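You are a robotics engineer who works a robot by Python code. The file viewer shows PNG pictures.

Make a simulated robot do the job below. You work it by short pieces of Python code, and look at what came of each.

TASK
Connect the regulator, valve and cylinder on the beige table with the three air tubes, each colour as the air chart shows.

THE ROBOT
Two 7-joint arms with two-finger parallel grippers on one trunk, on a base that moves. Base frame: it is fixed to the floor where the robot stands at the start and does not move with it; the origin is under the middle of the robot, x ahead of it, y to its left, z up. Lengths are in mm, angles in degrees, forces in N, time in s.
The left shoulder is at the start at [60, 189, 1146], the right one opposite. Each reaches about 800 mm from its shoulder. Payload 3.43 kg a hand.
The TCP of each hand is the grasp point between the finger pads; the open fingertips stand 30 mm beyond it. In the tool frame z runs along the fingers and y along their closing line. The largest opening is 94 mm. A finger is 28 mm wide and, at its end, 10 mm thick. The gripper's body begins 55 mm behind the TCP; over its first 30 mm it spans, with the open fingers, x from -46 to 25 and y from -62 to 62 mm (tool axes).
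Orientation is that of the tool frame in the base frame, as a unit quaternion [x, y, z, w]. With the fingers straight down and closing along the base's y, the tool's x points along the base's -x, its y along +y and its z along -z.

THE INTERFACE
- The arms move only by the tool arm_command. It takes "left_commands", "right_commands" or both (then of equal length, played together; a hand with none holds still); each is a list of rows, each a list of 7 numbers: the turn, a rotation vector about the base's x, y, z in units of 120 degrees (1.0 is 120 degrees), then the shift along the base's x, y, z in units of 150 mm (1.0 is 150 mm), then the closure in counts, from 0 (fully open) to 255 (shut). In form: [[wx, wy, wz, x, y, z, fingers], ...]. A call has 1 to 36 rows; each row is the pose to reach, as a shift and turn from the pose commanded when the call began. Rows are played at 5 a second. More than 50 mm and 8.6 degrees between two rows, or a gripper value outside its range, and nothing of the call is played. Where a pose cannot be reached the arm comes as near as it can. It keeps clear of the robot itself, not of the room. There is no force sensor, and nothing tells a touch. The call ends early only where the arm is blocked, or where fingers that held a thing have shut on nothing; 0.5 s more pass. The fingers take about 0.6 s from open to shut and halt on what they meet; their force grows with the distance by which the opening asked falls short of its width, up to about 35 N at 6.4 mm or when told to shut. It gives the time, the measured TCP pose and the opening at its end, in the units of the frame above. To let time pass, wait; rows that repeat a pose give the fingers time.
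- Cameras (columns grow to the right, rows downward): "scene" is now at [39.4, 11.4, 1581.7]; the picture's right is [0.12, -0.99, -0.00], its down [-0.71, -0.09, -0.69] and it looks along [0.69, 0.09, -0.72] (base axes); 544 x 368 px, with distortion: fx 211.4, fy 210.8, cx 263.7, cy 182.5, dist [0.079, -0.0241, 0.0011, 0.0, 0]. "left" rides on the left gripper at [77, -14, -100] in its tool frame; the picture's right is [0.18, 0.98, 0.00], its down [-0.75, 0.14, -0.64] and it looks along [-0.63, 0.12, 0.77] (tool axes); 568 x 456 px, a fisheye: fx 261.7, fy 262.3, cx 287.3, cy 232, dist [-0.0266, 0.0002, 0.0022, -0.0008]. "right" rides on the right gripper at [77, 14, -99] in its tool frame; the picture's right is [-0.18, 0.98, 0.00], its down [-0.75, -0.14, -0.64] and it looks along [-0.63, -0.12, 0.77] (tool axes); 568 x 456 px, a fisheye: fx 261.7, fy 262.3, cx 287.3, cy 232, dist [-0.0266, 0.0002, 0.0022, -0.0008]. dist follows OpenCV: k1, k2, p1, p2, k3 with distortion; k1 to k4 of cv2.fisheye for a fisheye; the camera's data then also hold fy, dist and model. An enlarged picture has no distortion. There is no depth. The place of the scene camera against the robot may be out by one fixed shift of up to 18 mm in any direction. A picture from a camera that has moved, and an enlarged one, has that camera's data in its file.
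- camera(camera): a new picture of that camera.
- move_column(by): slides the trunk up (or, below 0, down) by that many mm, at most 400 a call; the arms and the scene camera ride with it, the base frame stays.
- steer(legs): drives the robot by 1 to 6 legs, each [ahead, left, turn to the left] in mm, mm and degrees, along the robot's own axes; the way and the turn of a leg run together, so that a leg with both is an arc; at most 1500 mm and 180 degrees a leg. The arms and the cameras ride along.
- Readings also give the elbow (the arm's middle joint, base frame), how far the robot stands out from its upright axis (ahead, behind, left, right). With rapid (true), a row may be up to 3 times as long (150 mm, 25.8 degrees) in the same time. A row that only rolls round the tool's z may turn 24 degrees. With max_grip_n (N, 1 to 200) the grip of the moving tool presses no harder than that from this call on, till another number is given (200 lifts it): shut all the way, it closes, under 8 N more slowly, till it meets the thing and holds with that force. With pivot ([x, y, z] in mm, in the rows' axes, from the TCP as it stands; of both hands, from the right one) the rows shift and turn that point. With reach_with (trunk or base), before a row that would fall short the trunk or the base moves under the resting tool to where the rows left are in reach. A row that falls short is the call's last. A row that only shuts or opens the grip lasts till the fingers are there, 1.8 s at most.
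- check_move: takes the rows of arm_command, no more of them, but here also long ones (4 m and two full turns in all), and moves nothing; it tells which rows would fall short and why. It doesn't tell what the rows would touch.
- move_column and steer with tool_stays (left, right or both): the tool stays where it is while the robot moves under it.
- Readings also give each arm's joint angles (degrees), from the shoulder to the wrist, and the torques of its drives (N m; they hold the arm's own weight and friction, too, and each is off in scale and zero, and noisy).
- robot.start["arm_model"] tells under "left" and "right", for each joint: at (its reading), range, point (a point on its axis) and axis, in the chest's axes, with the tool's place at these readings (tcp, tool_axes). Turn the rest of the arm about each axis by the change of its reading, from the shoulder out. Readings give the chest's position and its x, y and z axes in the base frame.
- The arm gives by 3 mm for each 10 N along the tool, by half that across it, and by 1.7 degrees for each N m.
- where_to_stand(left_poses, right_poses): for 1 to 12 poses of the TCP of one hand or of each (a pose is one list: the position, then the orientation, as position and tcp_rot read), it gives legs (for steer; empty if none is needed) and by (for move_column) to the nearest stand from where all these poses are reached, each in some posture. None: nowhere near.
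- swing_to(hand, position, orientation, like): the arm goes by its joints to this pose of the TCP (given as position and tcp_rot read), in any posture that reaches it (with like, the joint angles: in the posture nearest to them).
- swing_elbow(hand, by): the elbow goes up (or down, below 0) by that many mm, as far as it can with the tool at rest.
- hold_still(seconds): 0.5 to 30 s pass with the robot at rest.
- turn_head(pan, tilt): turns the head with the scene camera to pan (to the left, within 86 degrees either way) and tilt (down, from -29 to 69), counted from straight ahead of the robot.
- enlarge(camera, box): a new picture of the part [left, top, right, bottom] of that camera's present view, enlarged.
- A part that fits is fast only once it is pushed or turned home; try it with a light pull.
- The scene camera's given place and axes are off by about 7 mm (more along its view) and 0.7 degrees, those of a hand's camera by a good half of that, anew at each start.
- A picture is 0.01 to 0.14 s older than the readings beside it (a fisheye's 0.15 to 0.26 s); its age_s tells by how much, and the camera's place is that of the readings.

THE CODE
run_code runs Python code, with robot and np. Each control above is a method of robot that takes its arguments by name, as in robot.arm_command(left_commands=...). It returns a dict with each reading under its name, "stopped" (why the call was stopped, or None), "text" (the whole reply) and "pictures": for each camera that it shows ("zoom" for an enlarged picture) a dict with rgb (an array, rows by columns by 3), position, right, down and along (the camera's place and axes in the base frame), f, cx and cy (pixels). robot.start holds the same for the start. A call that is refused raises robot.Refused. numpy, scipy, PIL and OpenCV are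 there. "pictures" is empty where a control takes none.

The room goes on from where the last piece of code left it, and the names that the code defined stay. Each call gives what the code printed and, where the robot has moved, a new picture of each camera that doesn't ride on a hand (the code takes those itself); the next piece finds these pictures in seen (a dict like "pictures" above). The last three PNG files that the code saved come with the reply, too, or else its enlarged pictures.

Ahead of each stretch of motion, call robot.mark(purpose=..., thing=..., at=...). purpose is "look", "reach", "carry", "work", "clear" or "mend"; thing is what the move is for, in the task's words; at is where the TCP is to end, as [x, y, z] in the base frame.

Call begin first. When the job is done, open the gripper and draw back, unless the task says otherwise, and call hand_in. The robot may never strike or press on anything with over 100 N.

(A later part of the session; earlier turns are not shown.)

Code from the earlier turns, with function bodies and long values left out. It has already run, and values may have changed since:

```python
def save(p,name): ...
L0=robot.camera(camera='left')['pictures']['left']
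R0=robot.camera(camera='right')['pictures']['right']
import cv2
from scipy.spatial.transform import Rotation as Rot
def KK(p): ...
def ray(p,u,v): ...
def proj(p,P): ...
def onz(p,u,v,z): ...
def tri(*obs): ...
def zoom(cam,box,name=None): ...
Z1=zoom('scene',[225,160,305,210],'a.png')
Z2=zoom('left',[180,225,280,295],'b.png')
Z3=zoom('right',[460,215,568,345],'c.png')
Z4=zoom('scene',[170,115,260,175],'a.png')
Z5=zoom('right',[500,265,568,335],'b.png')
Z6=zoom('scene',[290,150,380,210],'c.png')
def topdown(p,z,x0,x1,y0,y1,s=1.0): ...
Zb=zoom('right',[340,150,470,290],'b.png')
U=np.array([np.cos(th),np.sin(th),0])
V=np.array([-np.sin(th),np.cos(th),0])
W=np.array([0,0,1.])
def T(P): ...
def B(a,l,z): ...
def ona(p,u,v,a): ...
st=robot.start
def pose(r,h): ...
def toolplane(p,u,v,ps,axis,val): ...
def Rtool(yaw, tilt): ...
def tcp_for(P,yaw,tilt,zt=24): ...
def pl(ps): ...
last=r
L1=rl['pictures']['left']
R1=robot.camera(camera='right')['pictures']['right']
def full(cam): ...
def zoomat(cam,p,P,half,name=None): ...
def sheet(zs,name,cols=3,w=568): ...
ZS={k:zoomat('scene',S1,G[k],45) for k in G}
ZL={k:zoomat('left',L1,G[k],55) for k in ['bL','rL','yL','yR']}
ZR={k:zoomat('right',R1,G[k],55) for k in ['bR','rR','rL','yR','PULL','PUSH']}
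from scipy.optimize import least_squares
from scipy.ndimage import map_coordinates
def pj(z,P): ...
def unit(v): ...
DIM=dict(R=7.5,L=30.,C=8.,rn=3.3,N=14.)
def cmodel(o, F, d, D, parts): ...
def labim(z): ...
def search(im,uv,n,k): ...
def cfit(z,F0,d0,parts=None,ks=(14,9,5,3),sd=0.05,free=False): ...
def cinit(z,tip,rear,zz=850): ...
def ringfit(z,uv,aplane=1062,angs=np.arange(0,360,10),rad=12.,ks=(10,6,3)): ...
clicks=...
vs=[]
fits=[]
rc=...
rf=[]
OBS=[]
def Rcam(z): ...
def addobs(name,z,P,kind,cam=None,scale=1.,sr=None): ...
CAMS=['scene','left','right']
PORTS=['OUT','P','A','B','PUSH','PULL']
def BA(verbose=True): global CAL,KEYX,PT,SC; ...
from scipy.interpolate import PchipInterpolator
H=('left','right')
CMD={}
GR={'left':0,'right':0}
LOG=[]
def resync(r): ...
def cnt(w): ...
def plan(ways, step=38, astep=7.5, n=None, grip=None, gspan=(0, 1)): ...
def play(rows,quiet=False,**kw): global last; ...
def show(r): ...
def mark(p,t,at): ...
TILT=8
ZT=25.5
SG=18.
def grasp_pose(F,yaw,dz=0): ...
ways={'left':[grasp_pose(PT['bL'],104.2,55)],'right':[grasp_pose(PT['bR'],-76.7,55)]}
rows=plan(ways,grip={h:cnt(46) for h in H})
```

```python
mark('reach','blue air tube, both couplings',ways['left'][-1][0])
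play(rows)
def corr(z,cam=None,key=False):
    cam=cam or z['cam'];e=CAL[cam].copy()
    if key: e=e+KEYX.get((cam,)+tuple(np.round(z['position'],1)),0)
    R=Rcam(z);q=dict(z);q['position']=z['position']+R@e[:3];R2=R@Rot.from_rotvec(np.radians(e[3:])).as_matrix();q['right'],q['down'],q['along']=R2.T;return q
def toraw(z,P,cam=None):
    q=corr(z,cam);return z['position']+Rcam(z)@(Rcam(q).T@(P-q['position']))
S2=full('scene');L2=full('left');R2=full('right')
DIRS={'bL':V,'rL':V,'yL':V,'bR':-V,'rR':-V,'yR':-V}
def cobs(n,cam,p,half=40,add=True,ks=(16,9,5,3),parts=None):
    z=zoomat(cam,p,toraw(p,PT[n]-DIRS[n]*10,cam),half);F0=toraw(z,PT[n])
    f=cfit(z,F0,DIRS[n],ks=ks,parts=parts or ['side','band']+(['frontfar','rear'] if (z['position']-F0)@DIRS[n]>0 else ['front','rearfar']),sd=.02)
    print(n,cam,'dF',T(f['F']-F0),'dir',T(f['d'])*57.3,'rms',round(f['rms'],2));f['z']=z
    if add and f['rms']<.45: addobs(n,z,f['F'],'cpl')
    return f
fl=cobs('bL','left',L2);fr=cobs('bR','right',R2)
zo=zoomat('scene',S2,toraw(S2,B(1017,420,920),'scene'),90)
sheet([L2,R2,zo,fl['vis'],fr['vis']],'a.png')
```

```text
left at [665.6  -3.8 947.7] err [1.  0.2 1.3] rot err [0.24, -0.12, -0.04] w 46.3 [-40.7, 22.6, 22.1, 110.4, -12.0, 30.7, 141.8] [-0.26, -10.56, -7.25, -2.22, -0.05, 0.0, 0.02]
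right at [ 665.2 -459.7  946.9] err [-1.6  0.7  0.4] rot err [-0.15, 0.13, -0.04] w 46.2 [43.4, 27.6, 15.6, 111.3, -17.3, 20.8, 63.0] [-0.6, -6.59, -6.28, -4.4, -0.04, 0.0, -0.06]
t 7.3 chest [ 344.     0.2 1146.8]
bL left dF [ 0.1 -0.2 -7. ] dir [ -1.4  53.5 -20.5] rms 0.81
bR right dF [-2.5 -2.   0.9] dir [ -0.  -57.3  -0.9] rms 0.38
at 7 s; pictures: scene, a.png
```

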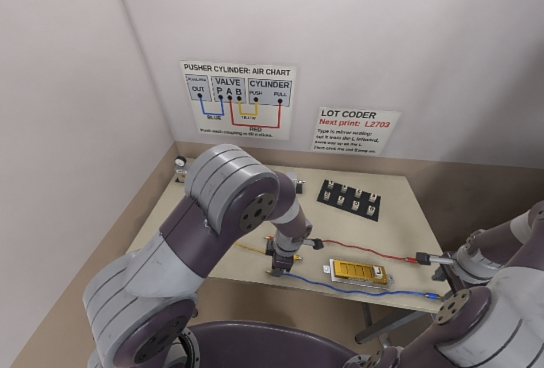

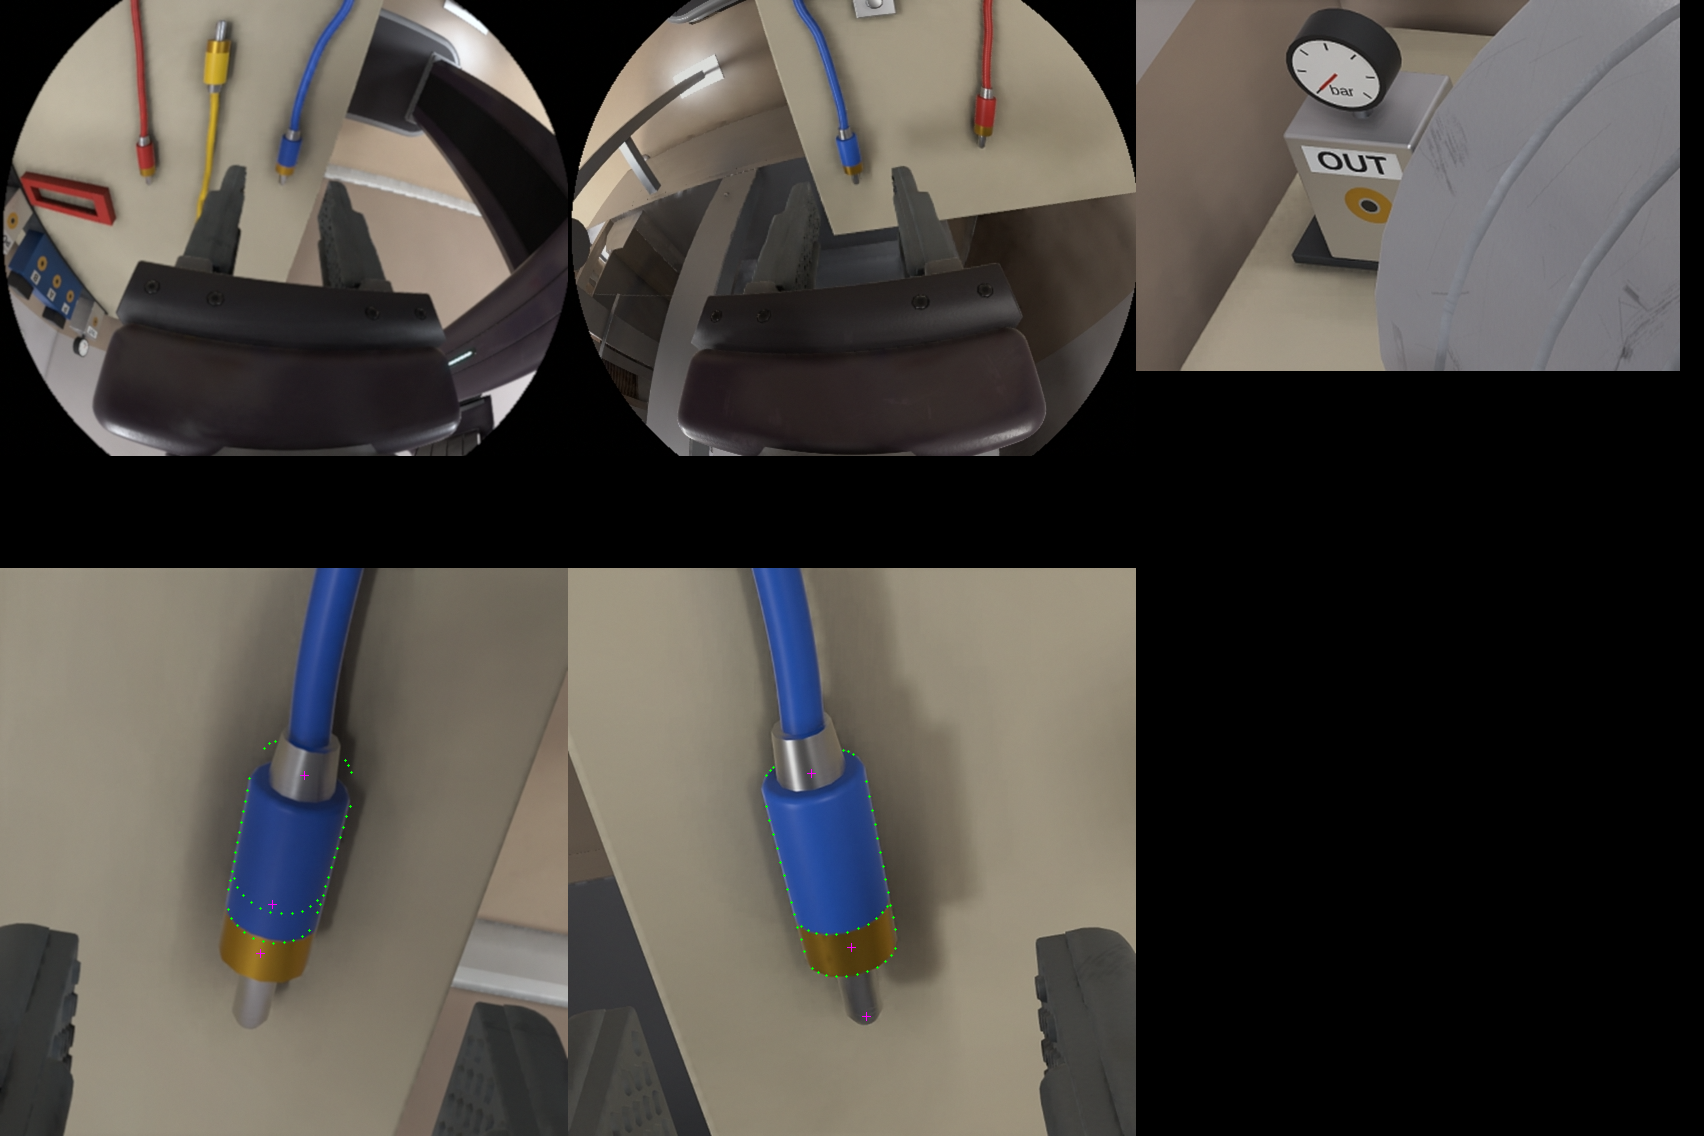

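```python
def normals(z,P,Tn):
    uv=pj(z,P);t=pj(z,P+.01*Tn)-uv;n=np.stack([-t[:,1],t[:,0]],1);return uv,n/np.linalg.norm(n,axis=1)[:,None]
def coarse(z,P,Tn,rng=60):
    im=cv2.GaussianBlur(labim(z),(0,0),2.);gx=cv2.Sobel(im,-1,1,0);gy=cv2.Sobel(im,-1,0,1);uv,n=normals(z,P,Tn)
    sh=np.stack(np.meshgrid(np.arange(-rng,rng+1,2),np.arange(-rng,rng+1,2)),-1).reshape(-1,2)
    q=np.round(uv[None]+sh[:,None]).astype(int);x=np.clip(q[...,0],0,im.shape[1]-1);y=np.clip(q[...,1],0,im.shape[0]-1)
    g=np.linalg.norm(gx[y,x]*n[None,:,0,None]+gy[y,x]*n[None,:,1,None],axis=-1);s=sh[np.argmax(np.sqrt(g).sum(1))]
    w=(P.mean(0)-z['position'])@z['along'];return (s[0]*z['right']+s[1]*z['down'])*w/z['f']
def cobs(n,cam,p,half=40,add=True,ks=(7,5,3),parts=None):
    z=zoomat(cam,p,toraw(p,PT[n]-DIRS[n]*10,cam),half);F0=toraw(z,PT[n])
    parts=parts or ['side','band']+(['frontfar','rear'] if (z['position']-F0)@DIRS[n]>0 else ['front','rearfar'])
    F1=F0+coarse(z,*cmodel(z['position'],F0,DIRS[n],DIM,parts))
    f=cfit(z,F1,DIRS[n],ks=ks,parts=parts,sd=.02)
    print(n,cam,'dF',T(f['F']-F0),'dir',T(f['d'])*57.3,'rms',round(f['rms'],2));f['z']=z
    if add and f['rms']<.5: addobs(n,z,f['F'],'cpl')
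    return f
def robs(n,cam,p,half=30,add=True,angs=np.arange(0,360,10),z=None,rng=60):
    z=z or zoomat(cam,p,toraw(p,PT[n],cam),half);C=toraw(z,PT[n]);an=np.radians(angs)[:,None];r0=12*SC[0]
    C1=C+coarse(z,C+r0*(np.cos(an)*V+np.sin(an)*W),-np.sin(an)*V+np.cos(an)*W,rng)
    f=ringfit(z,pj(z,C1)[0],aplane=C1@U,angs=angs,rad=r0,ks=(6,4,2));f['z']=z
    Cm=z['position']+(f['C']-z['position'])*r0/f['r'];f['Cm']=Cm
    print(n,cam,'dC',T(Cm-C),'rms',round(f['rms'],2))
    if add and f['rms']<.4: addobs(n,z,f['C'],'ring',scale=12/f['r'])
    return f
fs=[cobs('bL','left',L2),cobs('rL','left',L2),cobs('yR','left',L2,half=28),cobs('rR','right',R2)]
PT['OUT']=ona(corr(zo),233,206,1017);print(T(PT['OUT']))
fs+=[robs('OUT','scene',S2,angs=np.arange(-100,100,10))]
fs+=[robs(n,'left',L2,half=20) for n in('OUT','P','A','B')]
sheet([f['vis'] for f in fs],'a.png')
BA()
for uv in [(207,35),(207,110),(213,143),(207,10)]: print(uv,[T(ona(corr(zo),*uv,a)) for a in (1017,1030,1045)])
```

```text
bL left dF [ 0.2  6.  -2. ] dir [-0.4 57.3 -0.7] rms 0.3
rL left dF [ 0.8  5.8 -1.3] dir [ 1.8 57.3 -0.4] rms 0.23
yR left dF [ 0.3  5.2 -1.1] dir [ -0.  -57.3   0.5] rms 0.08
rR right dF [-2.5 -1.8  1. ] dir [ -1.6 -57.3  -0.7] rms 0.09
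[1017.   441.3  904.4]
OUT scene dC [ 4.7  3.  -4.4] rms 0.02
OUT left dC [ 1.2  5.  -1.3] rms 0.05
P left dC [-0.8  3.6 -0.2] rms 0.06
A left dC [-1.4  3.3  0. ] rms 0.09
B left dC [-2.   3.2  0.3] rms 0.09
cost 29.0 n 46 scale [0.9481, 0.9976] [0.0025, 0.0033] g [ 20.6 -37.2  -4.7  17.5] [2.8 1.3 2.5 2.6]
scene [6.03, 3.35, 12.26, -0.17, 0.32, -0.25] [2.14, 2.89, 2.15, 0.16, 0.13, 0.11]
left [1.95, -0.77, -4.21, -0.37, 0.02, 0.05] [1.02, 1.88, 1.94, 0.13, 0.12, 0.12]
right [0.1, -1.24, -3.73, -0.26, 0.46, -0.05] [0.98, 1.86, 1.92, 0.15, 0.12, 0.1]
A [1016.6  263.2  905.6] [1.4 1.4 2.8]
B [1016.8  208.3  905.6] [1.3 1.3 2.8]
OUT [1015.8  442.8  905.6] [1.5 2.  2.8]
P [1016.3  318.   905.6] [1.4 1.6 2.8]
PULL [1018.   -31.6  905.6] [1.2 1.1 2.8]
PUSH [1017.4  108.3  905.6] [1.2 1.2 2.8]
bL [662.6  19.3 867.4] [0.8 0.8 2.6]
bR [ 664.8 -481.   867.5] [0.9 0.9 2.6]
rL [781.3  39.7 867.5] [0.9 0.9 2.6]
rR [ 769.1 -460.3  867.6] [1.  0.9 2.6]
yL [721.5 424.4 867.5] [1.2 1.5 2.6]
yR [722.1 -74.4 867.6] [0.8 0.8 2.6]
  res PULL ('scene', np.float64(39.4), np.float64(11.4), np.float64(1581.7)) [-0.1  0.  -0.  -3.3]
  res PUSH ('scene', np.float64(39.4), np.float64(11.4), np.float64(1581.7)) [ 0.2  0.1  0.  -3.4]
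(207, 35) [array([1017. ,  427.1, 1007.3]), array([1030. ,  435.8,  995.6]), array([1045. ,  445.9,  982.1])]
(207, 110) [array([1017. ,  439.7,  963.5]), array([1030. ,  448.7,  950.9]), array([1045. ,  459. ,  936.3])]
(213, 143) [array([1017. ,  442.7,  943.5]), array([1030. ,  451.7,  930.5]), array([1045. ,  462.1,  915.5])]
(207, 10) [array([1017. ,  423.2, 1021.1]), array([1030. ,  431.8, 1009.7]), array([1045. ,  441.7,  996.6])]
at 7 s; pictures: a.png
```

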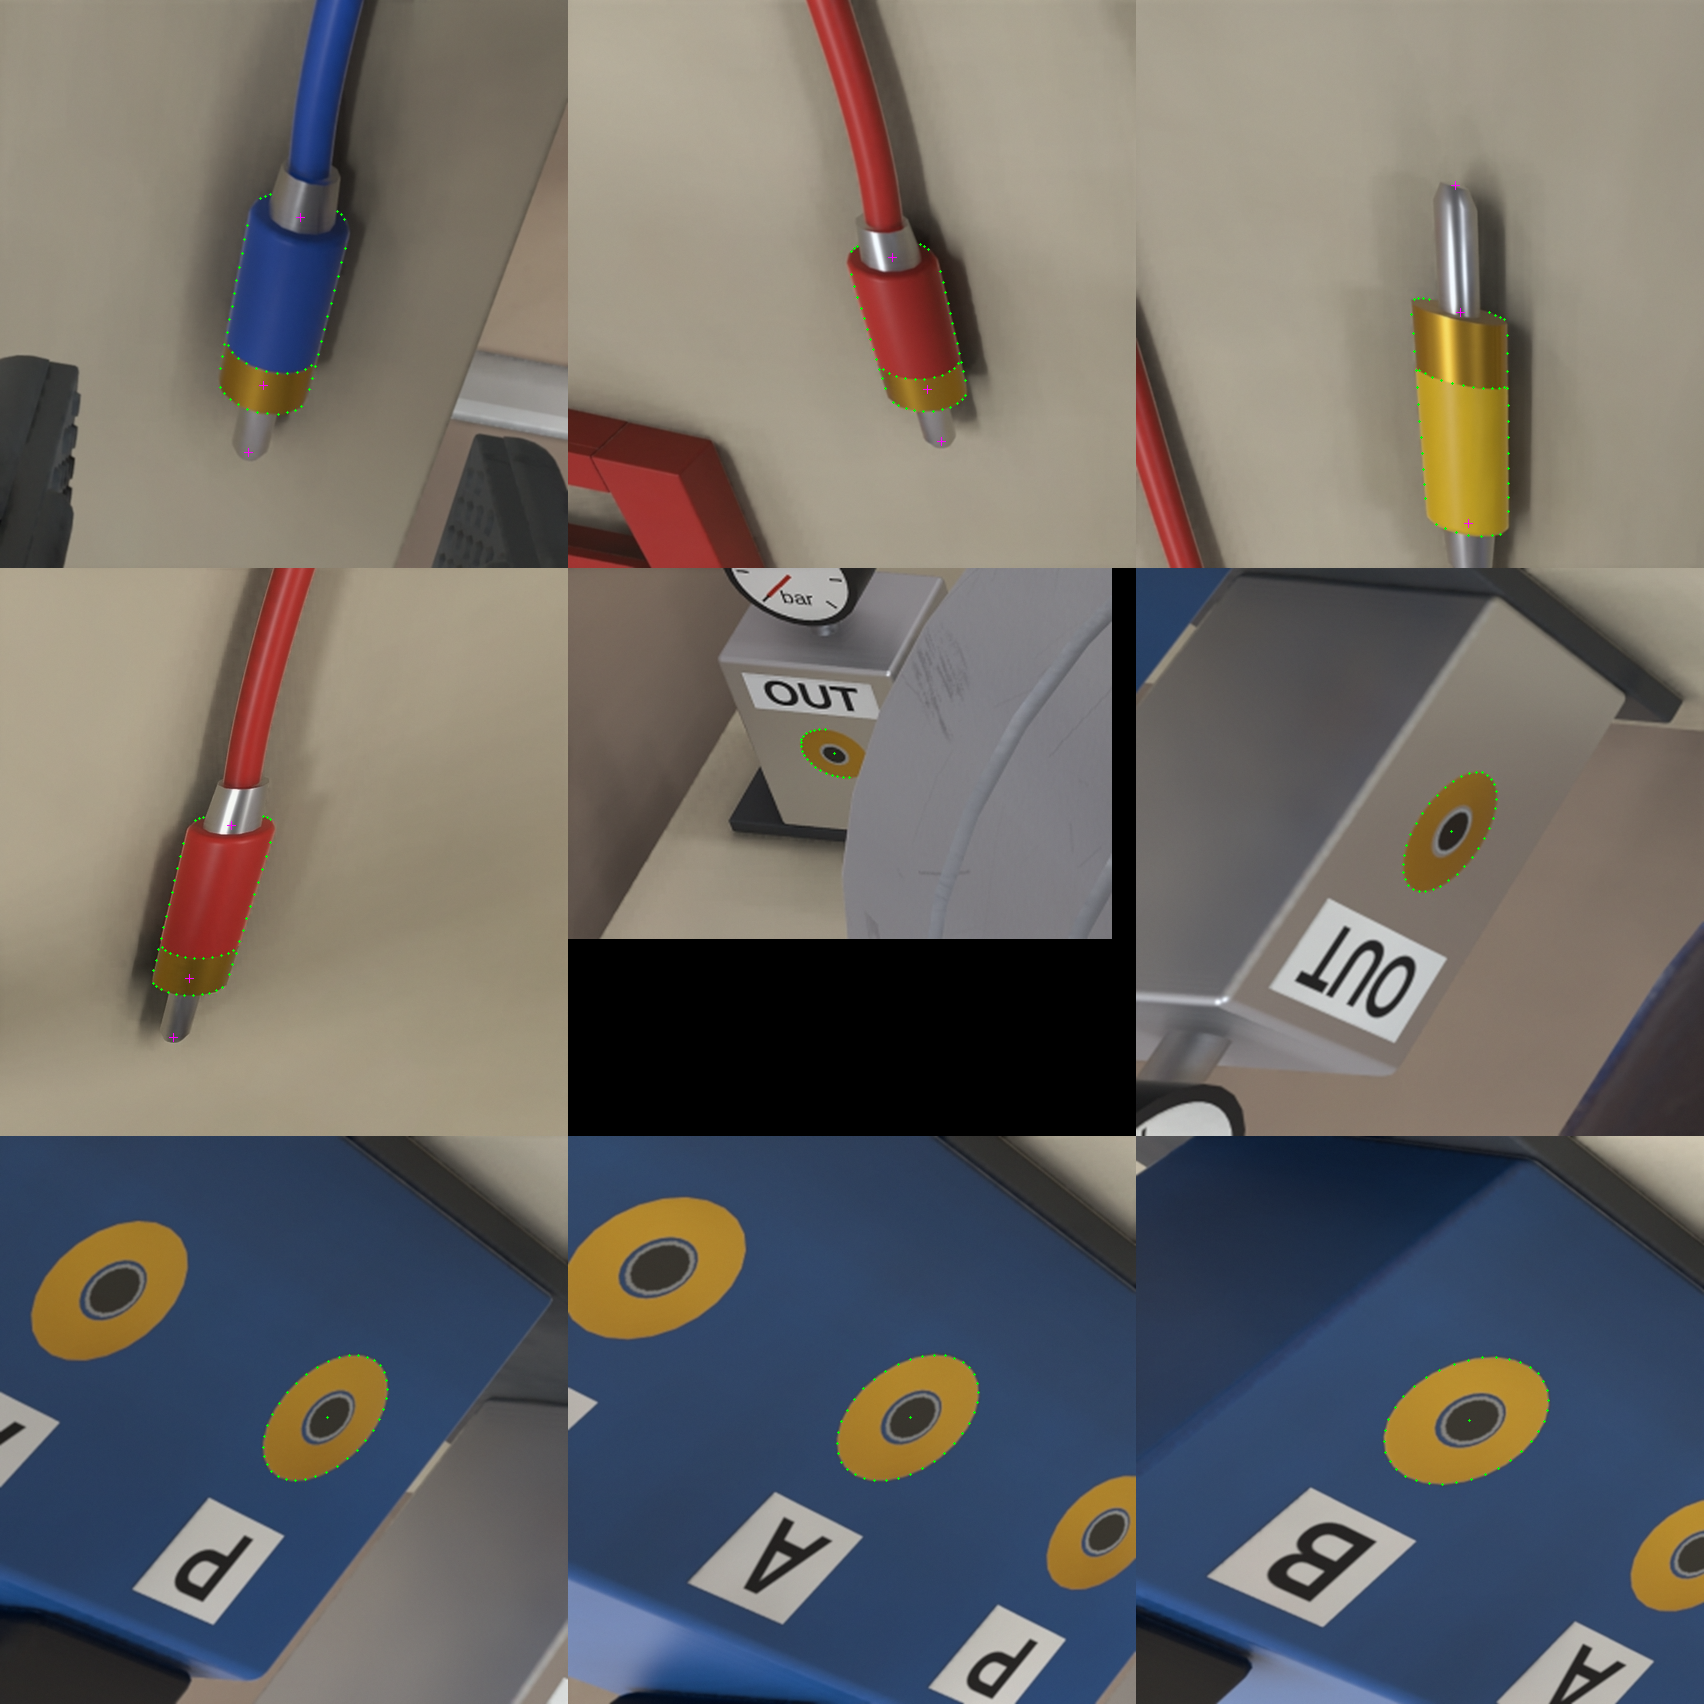

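```python
zfl=zoom('left',[215,140,365,290]);zfr=zoom('right',[210,140,360,290]);zs=zoom('scene',[255,240,315,281]);zs2=zoom('scene',[405,240,505,308])
zg=zoomat('left',L2,toraw(L2,B(1030,443,965),'left'),50)
sheet([zfl,zfr,zg,zs,zs2],'a.png')
for uv in [(92,109),(90,243),(115,310)]:
    print(uv,toolplane(corr(Zb,'right'),*uv,pose(st,'right'),1,47.1))
```

```text
(92, 109) [13.7 47.1 25.2]
(90, 243) [-12.5  47.1  24.4]
(115, 310) [-14.5  47.1   7. ]
at 7 s; pictures: a.png
```

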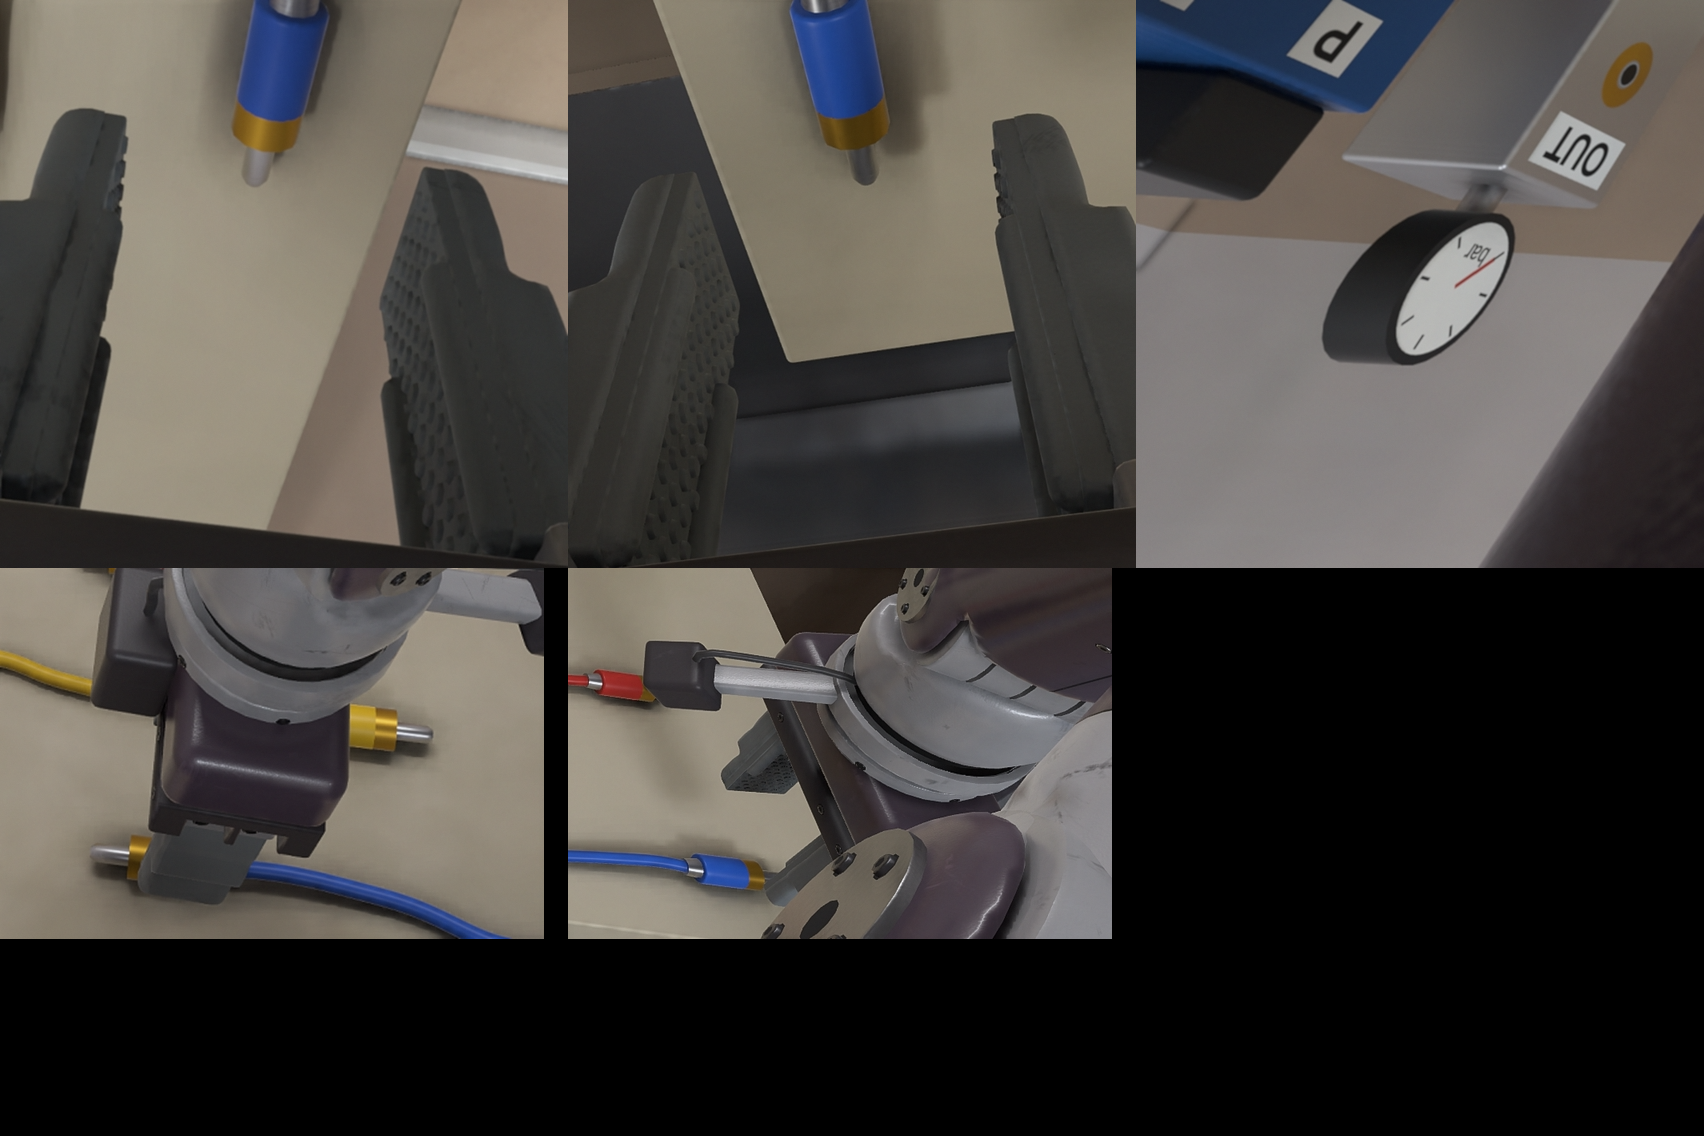

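```python
NOM={'left':np.array([76.6,-14.2,-99.3]),'right':np.array([76.6,14.2,-99.3])}
def orth(M): u,_,vt=np.linalg.svd(np.array(M).T);return u@vt
NR={'left':orth([[.1845,.9828,0],[-.7535,.1414,-.642],[-.6312,.1185,.7665]]),'right':orth([[-.1845,.9828,0],[-.7535,-.1414,-.642],[-.6312,-.1185,.7665]])}
def intool(z,h):
    q=dict(z);q['position']=NOM[h].copy();q['right'],q['down'],q['along']=NR[h].T;q['cam']=h;return corr(q,h)
for h,z,a,b,c,sg in [('left',zfl,(126,117),(427,169),(380,308),1),('right',zfr,(425,122),(127,173),(171,305),-1)]:
    q=intool(z,h)
    for w in (46.2,47.5):
        s=least_squares(lambda x:np.r_[pj(q,x[:3]+[0,-sg*w/2,0])[0]-a,pj(q,x[:3]+[0,sg*w/2,0])[0]-b,pj(q,x[:3]+[-x[3],sg*w/2,0])[0]-c],[14,0,30,26]);print(h,w,s.x,s.fun)
q=intool(zfr,'right');q2=intool(Zb,'right')
s=least_squares(lambda x:np.r_[pj(q,x[:3]+[0,23.1+x[4],0])[0]-(425,122),pj(q,x[:3]+[0,-23.1-x[4],0])[0]-(127,173),pj(q,x[:3]+[-x[3],-23.1-x[4],0])[0]-(171,305),pj(q2,x[:3]+[0,47.1+x[4],0])[0]-(92,107),pj(q2,x[:3]+[-x[3],47.1+x[4],0])[0]-(90,243)],[14,0,30,26,0]);print(s.x,s.fun)
print('gauge centre',T(tri((corr(zo),199,75),(corr(zg),321,287))[0]),'top tick',T(tri((corr(zo),189,44),(corr(zg),280,348))[0]))
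```

```text
left 46.2 [15.9  0.2 23.7 27.6] [-0.1  0.4 -0.3 -0.5  0.4  0.1]
left 47.5 [14.1  0.6 27.2 28.4] [-0.1  0.4 -0.3 -0.5  0.4  0.1]
right 46.2 [15.   0.8 25.  26.2] [ 0.1  0.5 -0.3 -0.4  0.2 -0.1]
right 47.5 [13.2  0.4 28.5 26.9] [ 0.1  0.5 -0.3 -0.4  0.2 -0.1]
[12.9  0.3 29.1 27.5  0.8] [ 0.1  0.7 -0.4 -0.2  0.8  2.1  0.4 -0.4 -0.9 -2.4]
gauge centre [1026.3  443.8  975.2] top tick [1026.4  443.4  992.5]
at 7 s; pictures: none, as the robot has not moved
```

```python
def implied(p,h):
    e=KEYX.get((h,)+tuple(np.round(p['position'],1)),np.zeros(6));R=Rcam(p);o=p['position']+R@e[:3];R=R@Rot.from_rotvec(np.radians(e[3:])).as_matrix()
    Rt=Rot.from_matrix(R@NR[h].T);return o-Rt.apply(NOM[h]),Rt
def vsync(pics):
    for h,p in pics.items():
        P,R=implied(p,h);print(h,'seen-cmd',T(P-CMD[h][0]),T(np.degrees((R*CMD[h][1].inv()).as_rotvec())).round(2).tolist());CMD[h]=(P,R)
vsync({'left':L2,'right':R2})
def grasp_pose(F,yaw,dz=0,tilt=8,zt=24.,sg=18.5):
    d=np.array([np.cos(np.radians(yaw)),np.sin(np.radians(yaw)),0])
    return tcp_for(F-d*sg+dz*W,yaw,tilt,zt)
ways={'left':[grasp_pose(PT['bL'],104.0,0,13,24.8,19.)],'right':[grasp_pose(PT['bR'],-76.7)]}
mark('reach','blue air tube, both couplings',ways['left'][-1][0])
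play(plan(ways,n=5))
L3=full('left');R3=full('right')
fl=cobs('bL','left',L3,parts=['side','band','front']);fr=cobs('bR','right',R3,parts=['side','band','front'])
sheet([L3,R3,fl['vis'],fr['vis']],'a.png',2)
BA(False)
for h,p,n in(('left',L3,'bL'),('right',R3,'bR')):
    P,R=implied(p,h);print(h,T(P-CMD[h][0]),'F in tool',R.inv().apply(PT[n]-P),'grip pt',R.inv().apply(PT[n]-DIRS[n]*18.5-P))
```

```text
left seen-cmd [0.7 0.2 0.7] [0.17, -0.11, -0.01]
right seen-cmd [-0.1  0.5  0.4] [-0.09, 0.13, 0.08]
left at [664.   -4.2 890.3] err [ 1.1  1.1 -1.3] rot err [0.12, 0.18, 0.09] w 46.3 [-43.1, 31.7, 25.7, 104.2, -19.6, 28.9, 151.5] [-0.78, -10.62, -7.27, -2.0, -0.1, 0.26, 0.11]
right at [ 662.3 -459.4  891.6] err [-2.6 -0.2  0.3] rot err [-0.05, -0.36, 0.16] w 45.7 [43.8, 33.5, 21.3, 107.3, -25.4, 13.4, 71.2] [-0.37, -5.92, -4.99, -2.68, -0.03, 0.12, -0.01]
t 8.6 chest [ 344.    -0.  1146.9]
bL left dF [-0.3  3.6 -4.7] dir [ 0.2 57.3  0. ] rms 0.34
bR right dF [0.5 0.4 1.3] dir [  0.  -57.3  -1. ] rms 0.35
left [0.5 1.  2.2] F in tool [-17.1   0.4  31.1] grip pt [ 0.9  0.6 26.9]
right [-1.5 -0.3  1.2] F in tool [-17.8   1.4  27.7] grip pt [ 0.5  1.4 25.1]
at 9 s; pictures: scene, a.png
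```

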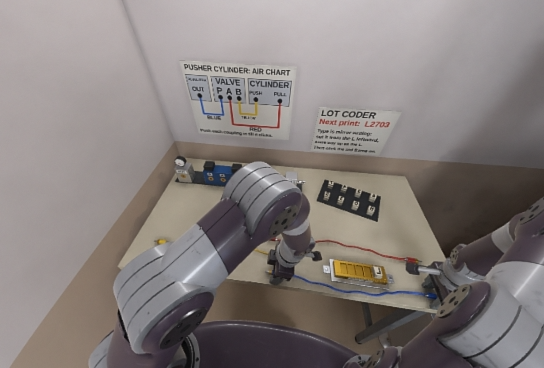

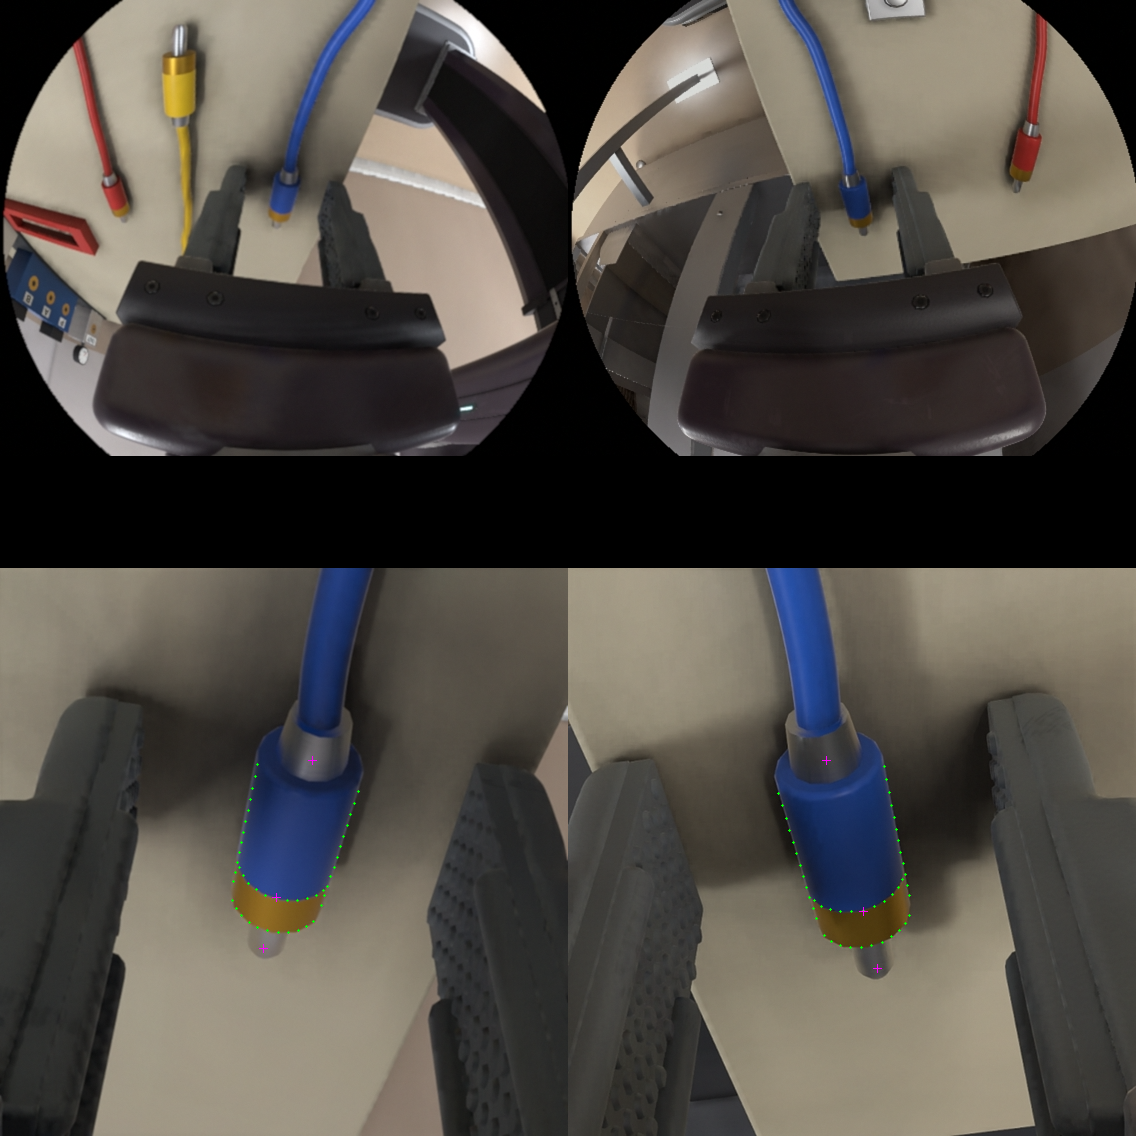

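```python
del OBS[-2:]
fs=[cobs('bL','left',L3),cobs('bR','right',R3),cobs('rL','left',L3),cobs('yR','left',L3,half=22),cobs('rR','right',R3)]
fs+=[robs(n,'left',L3,half=20) for n in('OUT','P','A','B')]
S3=full('scene');fs+=[robs(n,'scene',S3) for n in('OUT','P')]
for o in OBS:
    if o['kind']=='cpl': o['sr']=max(o['sr'],.01)
BA()
for h,p,n in(('left',L3,'bL'),('right',R3,'bR')):
    P,R=implied(p,h);print(h,T(P-CMD[h][0]),'F in tool',R.inv().apply(PT[n]-P),'grip pt',R.inv().apply(PT[n]-DIRS[n]*18.5-P))
zs=zoom('scene',[250,250,310,291]);save(zs,'a.png')
```

```text
bL left dF [-0.3  2.2 -3.1] dir [ 0.1 57.3  0.1] rms 0.4
bR right dF [ 0.2 -0.2  0.4] dir [  0.2 -57.3  -1.1] rms 0.44
rL left dF [ 0.1  0.8 -2. ] dir [ 1.4 57.3  0.1] rms 0.13
yR left dF [ 0.2  0.3 -2.3] dir [  0.1 -57.3   0.4] rms 0.49
rR right dF [ 0.1 -0.5  0.7] dir [ -1.6 -57.3  -0.8] rms 0.09
OUT left dC [-0.9  0.5 -0.2] rms 0.03
P left dC [-3.2 -2.2 -0.4] rms 0.06
A left dC [-3.8 -2.6 -0.6] rms 0.07
B left dC [-3.7 -2.2 -0.9] rms 0.08
OUT scene dC [ 1.2  1.3 -0.9] rms 0.03
P scene dC [-2.1 -0.4  2.6] rms 0.03
cost 44.2 n 57 scale [0.9496, 0.9982] [0.0023, 0.0032] g [ 20.3 -37.5  -5.5  17. ] [2.6 1.2 2.3 2.5]
scene [6.35, 3.22, 11.54, -0.22, 0.29, -0.27] [2.04, 2.83, 2.0, 0.16, 0.13, 0.1]
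left [2.46, 0.0, -4.49, -0.22, 0.0, 0.02] [0.85, 1.83, 1.79, 0.11, 0.11, 0.11]
right [-0.3, -1.74, -3.36, -0.27, 0.51, -0.09] [0.87, 1.8, 1.82, 0.14, 0.11, 0.1]
A [1016.   263.7  905.3] [1.2 1.3 2.6]
B [1016.3  208.8  905.3] [1.2 1.2 2.6]
OUT [1015.1  443.3  905.3] [1.4 1.8 2.6]
P [1015.7  318.5  905.3] [1.3 1.5 2.6]
PULL [1017.6  -31.2  905.2] [1.1 1.  2.6]
PUSH [1016.9  108.8  905.3] [1.1 1.1 2.6]
bL [662.3  19.5 866.9] [0.7 0.7 2.5]
bR [ 664.8 -481.2  867. ] [0.8 0.8 2.5]
rL [781.   40.1 866.9] [0.8 0.8 2.5]
rR [ 769.  -460.4  867.2] [0.9 0.8 2.5]
yL [721.  425.2 867. ] [1.1 1.4 2.5]
yR [721.8 -74.3 867.1] [0.7 0.7 2.5]
  res PULL ('scene', np.float64(39.4), np.float64(11.4), np.float64(1581.7)) [-0.1 -0.1 -0.  -3.7]
  res PUSH ('scene', np.float64(39.4), np.float64(11.4), np.float64(1581.7)) [ 0.2  0.   0.  -3.7]
  res B ('left', np.float64(683.6), np.float64(59.5), np.float64(971.3)) [-0.3  0.5 -0.7  2.5]
left [0.6 1.3 1.9] F in tool [-16.9   0.9  31.2] grip pt [ 1.1  1.1 27. ]
right [-1.5 -0.   1.4] F in tool [-18.3   1.3  28.5] grip pt [ 0.1  1.3 26. ]
at 9 s; pictures: a.png
```

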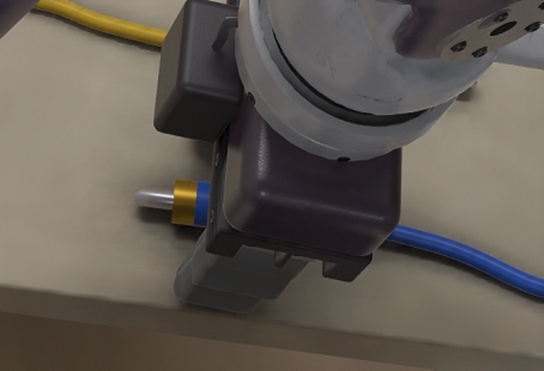

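```python
play({h+'_commands':[[0,0,0,0,0,0,255]] for h in H})
L4=full('left');R4=full('right')
HB={'left':[245,160,325,245],'right':[250,160,330,245]}
HELD={}
def held(h,parts=('band','front','rearfar','nip','sidef')):
    z=zoom(h,HB[h]);q=intool(z,h);return q
hl=held('left');hr=held('right');sheet([hl,hr],'a.png',2)
```

```text
left at [663.8  -4.3 890.3] err [ 0.9  0.9 -1.3] rot err [0.18, 0.08, 0.15] w 13.6 [-43.2, 31.7, 25.7, 104.1, -19.7, 28.9, 151.7] [-0.87, -10.75, -6.66, -1.09, 0.19, 0.09, 0.03]
right at [ 662.2 -459.4  891.5] err [-2.7 -0.2  0.2] rot err [-0.01, -0.04, 0.14] w 13.8 [43.7, 33.7, 21.1, 107.2, -25.2, 13.7, 70.9] [-1.18, -6.58, -5.07, -3.09, -0.03, -0.16, -0.03]
t 9.3 chest [ 343.6    0.3 1146.8]
at 9 s; pictures: scene, a.png
```

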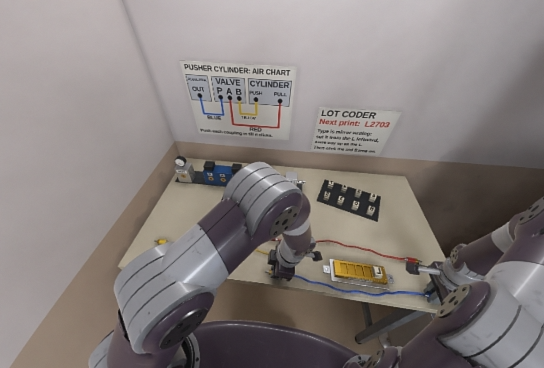

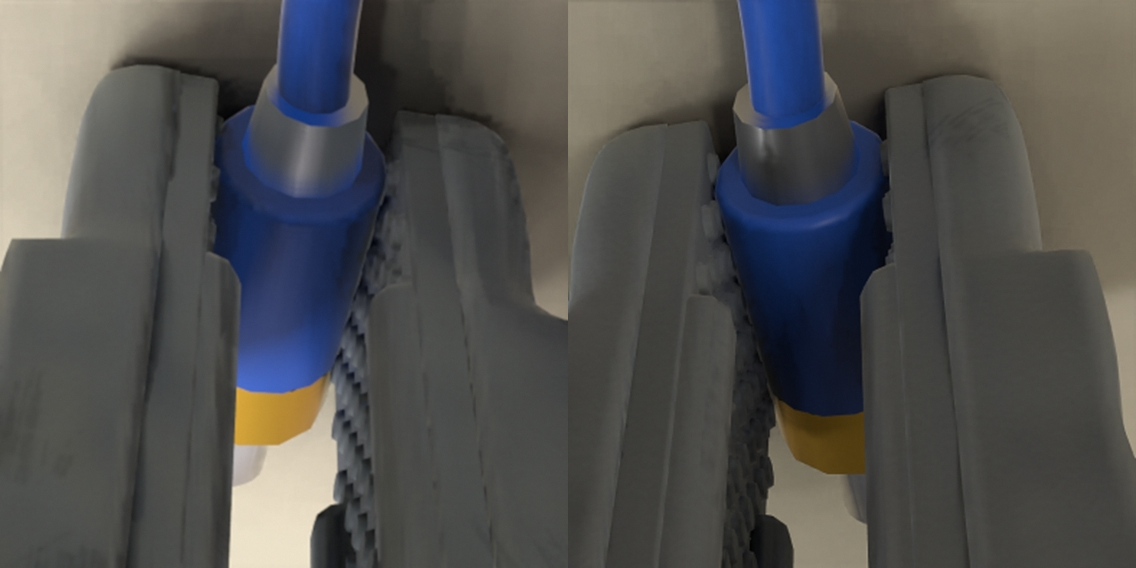

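```python
HELD0={'left':hl,'right':hr}
TL={'left':13,'right':8}
def hp(h,a,l,z,yaw): return B(a,l,z),Rtool(13.7+yaw,TL[h])
ways={'left':[hp('left',663,-8,940,90),hp('left',668,0,1020,82),hp('left',720,200,1095,45)],
      'right':[hp('right',665,-452,940,-90),hp('right',668,-410,1020,-82),hp('right',720,-100,1095,-45)]}
rows=plan(ways);print(len(rows['left_commands']),robot.check_move(**rows)['text'])
if 'every row' in robot.check_move(**rows)['text']:
    mark('carry','blue air tube',ways['left'][-1][0]);play(rows)
L5=full('left');R5=full('right');S5=full('scene');hl=held('left');hr=held('right')
sheet([L5,R5,hl,hr],'a.png',2)
```

```text
16 every row is in reach
left at [ 718.8  200.9 1093.3] err [-1.2  0.9 -1.7] rot err [-0.26, 0.24, 0.1] w 13.6 [-4.8, -1.2, 13.0, 121.4, -15.3, 39.4, 61.1] [-1.07, -6.7, -6.86, -4.36, -0.04, -0.11, 0.12]
right at [ 720.   -99.7 1096.8] err [0.  0.3 1.8] rot err [0.08, -0.29, -0.1] w 13.8 [-19.6, 5.2, 7.9, 118.0, -10.2, 45.5, 71.7] [-1.13, -3.9, -5.61, -5.81, -0.15, -0.08, -0.01]
t 13.7 chest [ 344.7    2.6 1146.7]
at 14 s; pictures: scene, a.png
```

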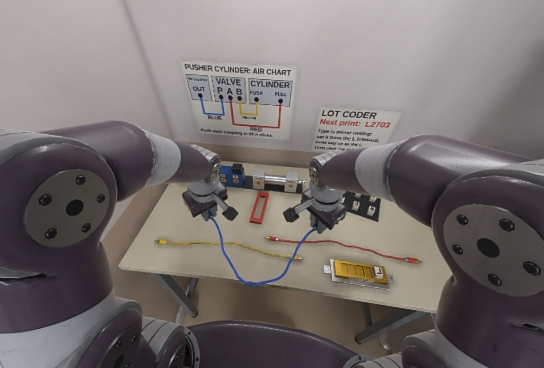

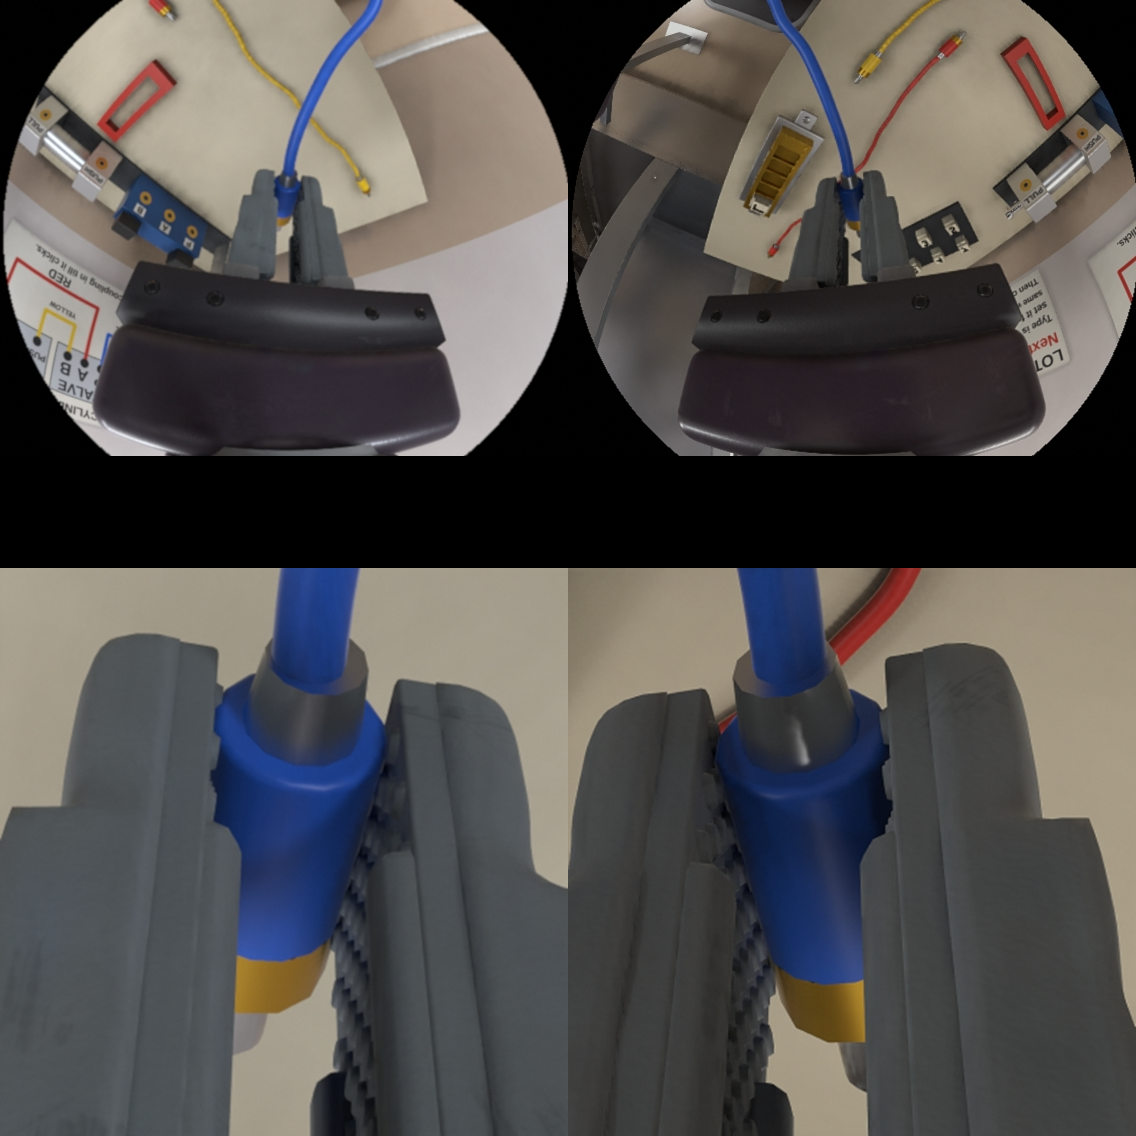

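```python
fs=[robs(n,'left',L5,half=25) for n in('P','A','B','PUSH','PULL')]+[robs(n,'right',R5,half=25) for n in('PUSH','PULL')]
fs+=[cobs('yL','left',L5),cobs('yR','right',R5),cobs('rL','right',R5),cobs('rR','right',R5)]
BA()
zs=zoom('scene',[180,180,350,295]);save(zs,'a.png')
x,y,hd=last['robot x, y, heading'];print(T([x,y,0]),hd)
mark('carry','blue air tube',B(826,400,1095))
r=robot.steer(legs=[[106,198,0]]);last=r;print(r['text']);resync(r);show(r)
L6=full('left');R6=full('right');sheet([L6,R6],'b.png',2)
```

```text
P left dC [-0.8 -2.4  1.1] rms 0.03
A left dC [-1.  -2.2  1.4] rms 0.06
B left dC [-1.  -1.9  1.5] rms 0.06
PUSH left dC [-0.1 -1.3  1. ] rms 0.09
PULL left dC [ 5.  -3.4 -2.5] rms 0.02
PUSH right dC [-0.5 -1.5  1.5] rms 0.07
PULL right dC [-1.  -0.9  1.7] rms 0.11
yL left dF [ 1.1 -0.7 -0.7] dir [ 0.1 57.3 -0.4] rms 0.09
yR right dF [ 0.4 -1.3  1.8] dir [ -0.4 -57.3  -0.2] rms 0.11
rL right dF [ 0.7 -1.1  0.2] dir [ 1.5 57.3  0.4] rms 0.15
rR right dF [ 1.3 -3.3 -2.1] dir [ -1.9 -57.3   0.1] rms 0.12
cost 56.8 n 68 scale [0.949, 0.9979] [0.002, 0.0026] g [ 21.3 -37.8  -5.5  17.8] [2.5 1.  2.  2.4]
scene [7.16, 2.74, 11.76, -0.22, 0.28, -0.24] [1.84, 2.54, 1.89, 0.14, 0.12, 0.1]
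left [2.49, 0.39, -5.01, -0.24, -0.01, 0.03] [0.78, 1.79, 1.65, 0.09, 0.1, 0.09]
right [-0.06, -1.91, -4.02, -0.37, 0.46, -0.07] [0.77, 1.74, 1.69, 0.11, 0.09, 0.09]
A [1015.7  262.7  906.3] [1.1 1.1 2.5]
B [1016.   208.   906.3] [1.  1.1 2.5]
OUT [1014.9  442.1  906.3] [1.2 1.6 2.5]
P [1015.4  317.4  906.3] [1.1 1.2 2.5]
PULL [1017.4  -31.7  906.3] [0.9 0.9 2.5]
PUSH [1016.7  108.2  906.3] [1.  1.  2.5]
bL [662.5  19.1 867.7] [0.7 0.7 2.4]
bR [ 664.7 -481.1  867.7] [0.8 0.8 2.4]
rL [781.2  39.6 867.7] [0.7 0.7 2.4]
rR [ 769.  -460.4  867.9] [0.8 0.8 2.5]
yL [721.6 424.6 867.7] [1.  1.2 2.5]
yR [722.  -74.8 868. ] [0.6 0.6 2.4]
  res PULL ('scene', np.float64(39.4), np.float64(11.4), np.float64(1581.7)) [-0.2 -0.2 -0.1 -3.8]
  res PUSH ('scene', np.float64(39.4), np.float64(11.4), np.float64(1581.7)) [ 0.1 -0.   0.  -3.9]
  res OUT ('scene', np.float64(369.9), np.float64(100.9), np.float64(1582.3)) [ 0.   0.   0.  -2.6]
  res PULL ('left', np.float64(614.8), np.float64(272.8), np.float64(1172.5)) [ 0.2 -0.1  0.2 -4.2]
[344.8   3.2   0. ] 13.9
time_s: 15.8
left_position: [709.9, 579.0, 1093.8]
left_tcp_rot: [-0.486, 0.867, 0.053, 0.096]
left_gripper_width: 13.6
left_joint angles: [-4.8, -1.1, 13.0, 121.3, -15.2, 39.4, 61.0]
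left_joint torques: [-0.86, -6.4, -6.9, -4.17, -0.07, -0.17, 0.07]
left_elbow: [466.3, 505.8, 1454.6]
right_position: [778.9, 287.2, 1095.9]
right_tcp_rot: [0.271, 0.96, -0.021, 0.069]
right_gripper_width: 13.8
right_joint angles: [-19.7, 5.4, 7.9, 117.8, -10.4, 45.8, 71.9]
right_joint torques: [-0.52, -4.3, -5.8, -5.95, -0.13, 0.02, -0.04]
right_elbow: [566.2, 175.8, 1450.3]
trunk travel left (down, up): [-719.0, 271.0]
robot x, y, heading: [391.1, 297.8, 13.4]
stands out: [422.0, 257.0, 265.0, 271.0]
chest position: [392.2, 299.2, 1146.7]
chest axes: [[0.972, 0.2349, -0.0015], [-0.2349, 0.972, -0.0011], [0.0012, 0.0014, 1.0]]
head pan, tilt: [7.0, 46.0]
left at [ 824.8  398.7 1093.8] err [0. 0. 0.] rot err [0.0, 0.0, 0.0] w 13.6 [-4.8, -1.1, 13.0, 121.3, -15.2, 39.4, 61.0] [-0.86, -6.4, -6.9, -4.17, -0.07, -0.17, 0.07]
right at [ 824.3   98.9 1095.9] err [0. 0. 0.] rot err [0.0, 0.0, 0.0] w 13.8 [-19.7, 5.4, 7.9, 117.8, -10.4, 45.8, 71.9] [-0.52, -4.3, -5.8, -5.95, -0.13, 0.02, -0.04]
t 15.8 chest [ 450.9  200.2 1146.7]
at 16 s; pictures: scene, a.png, b.png
```

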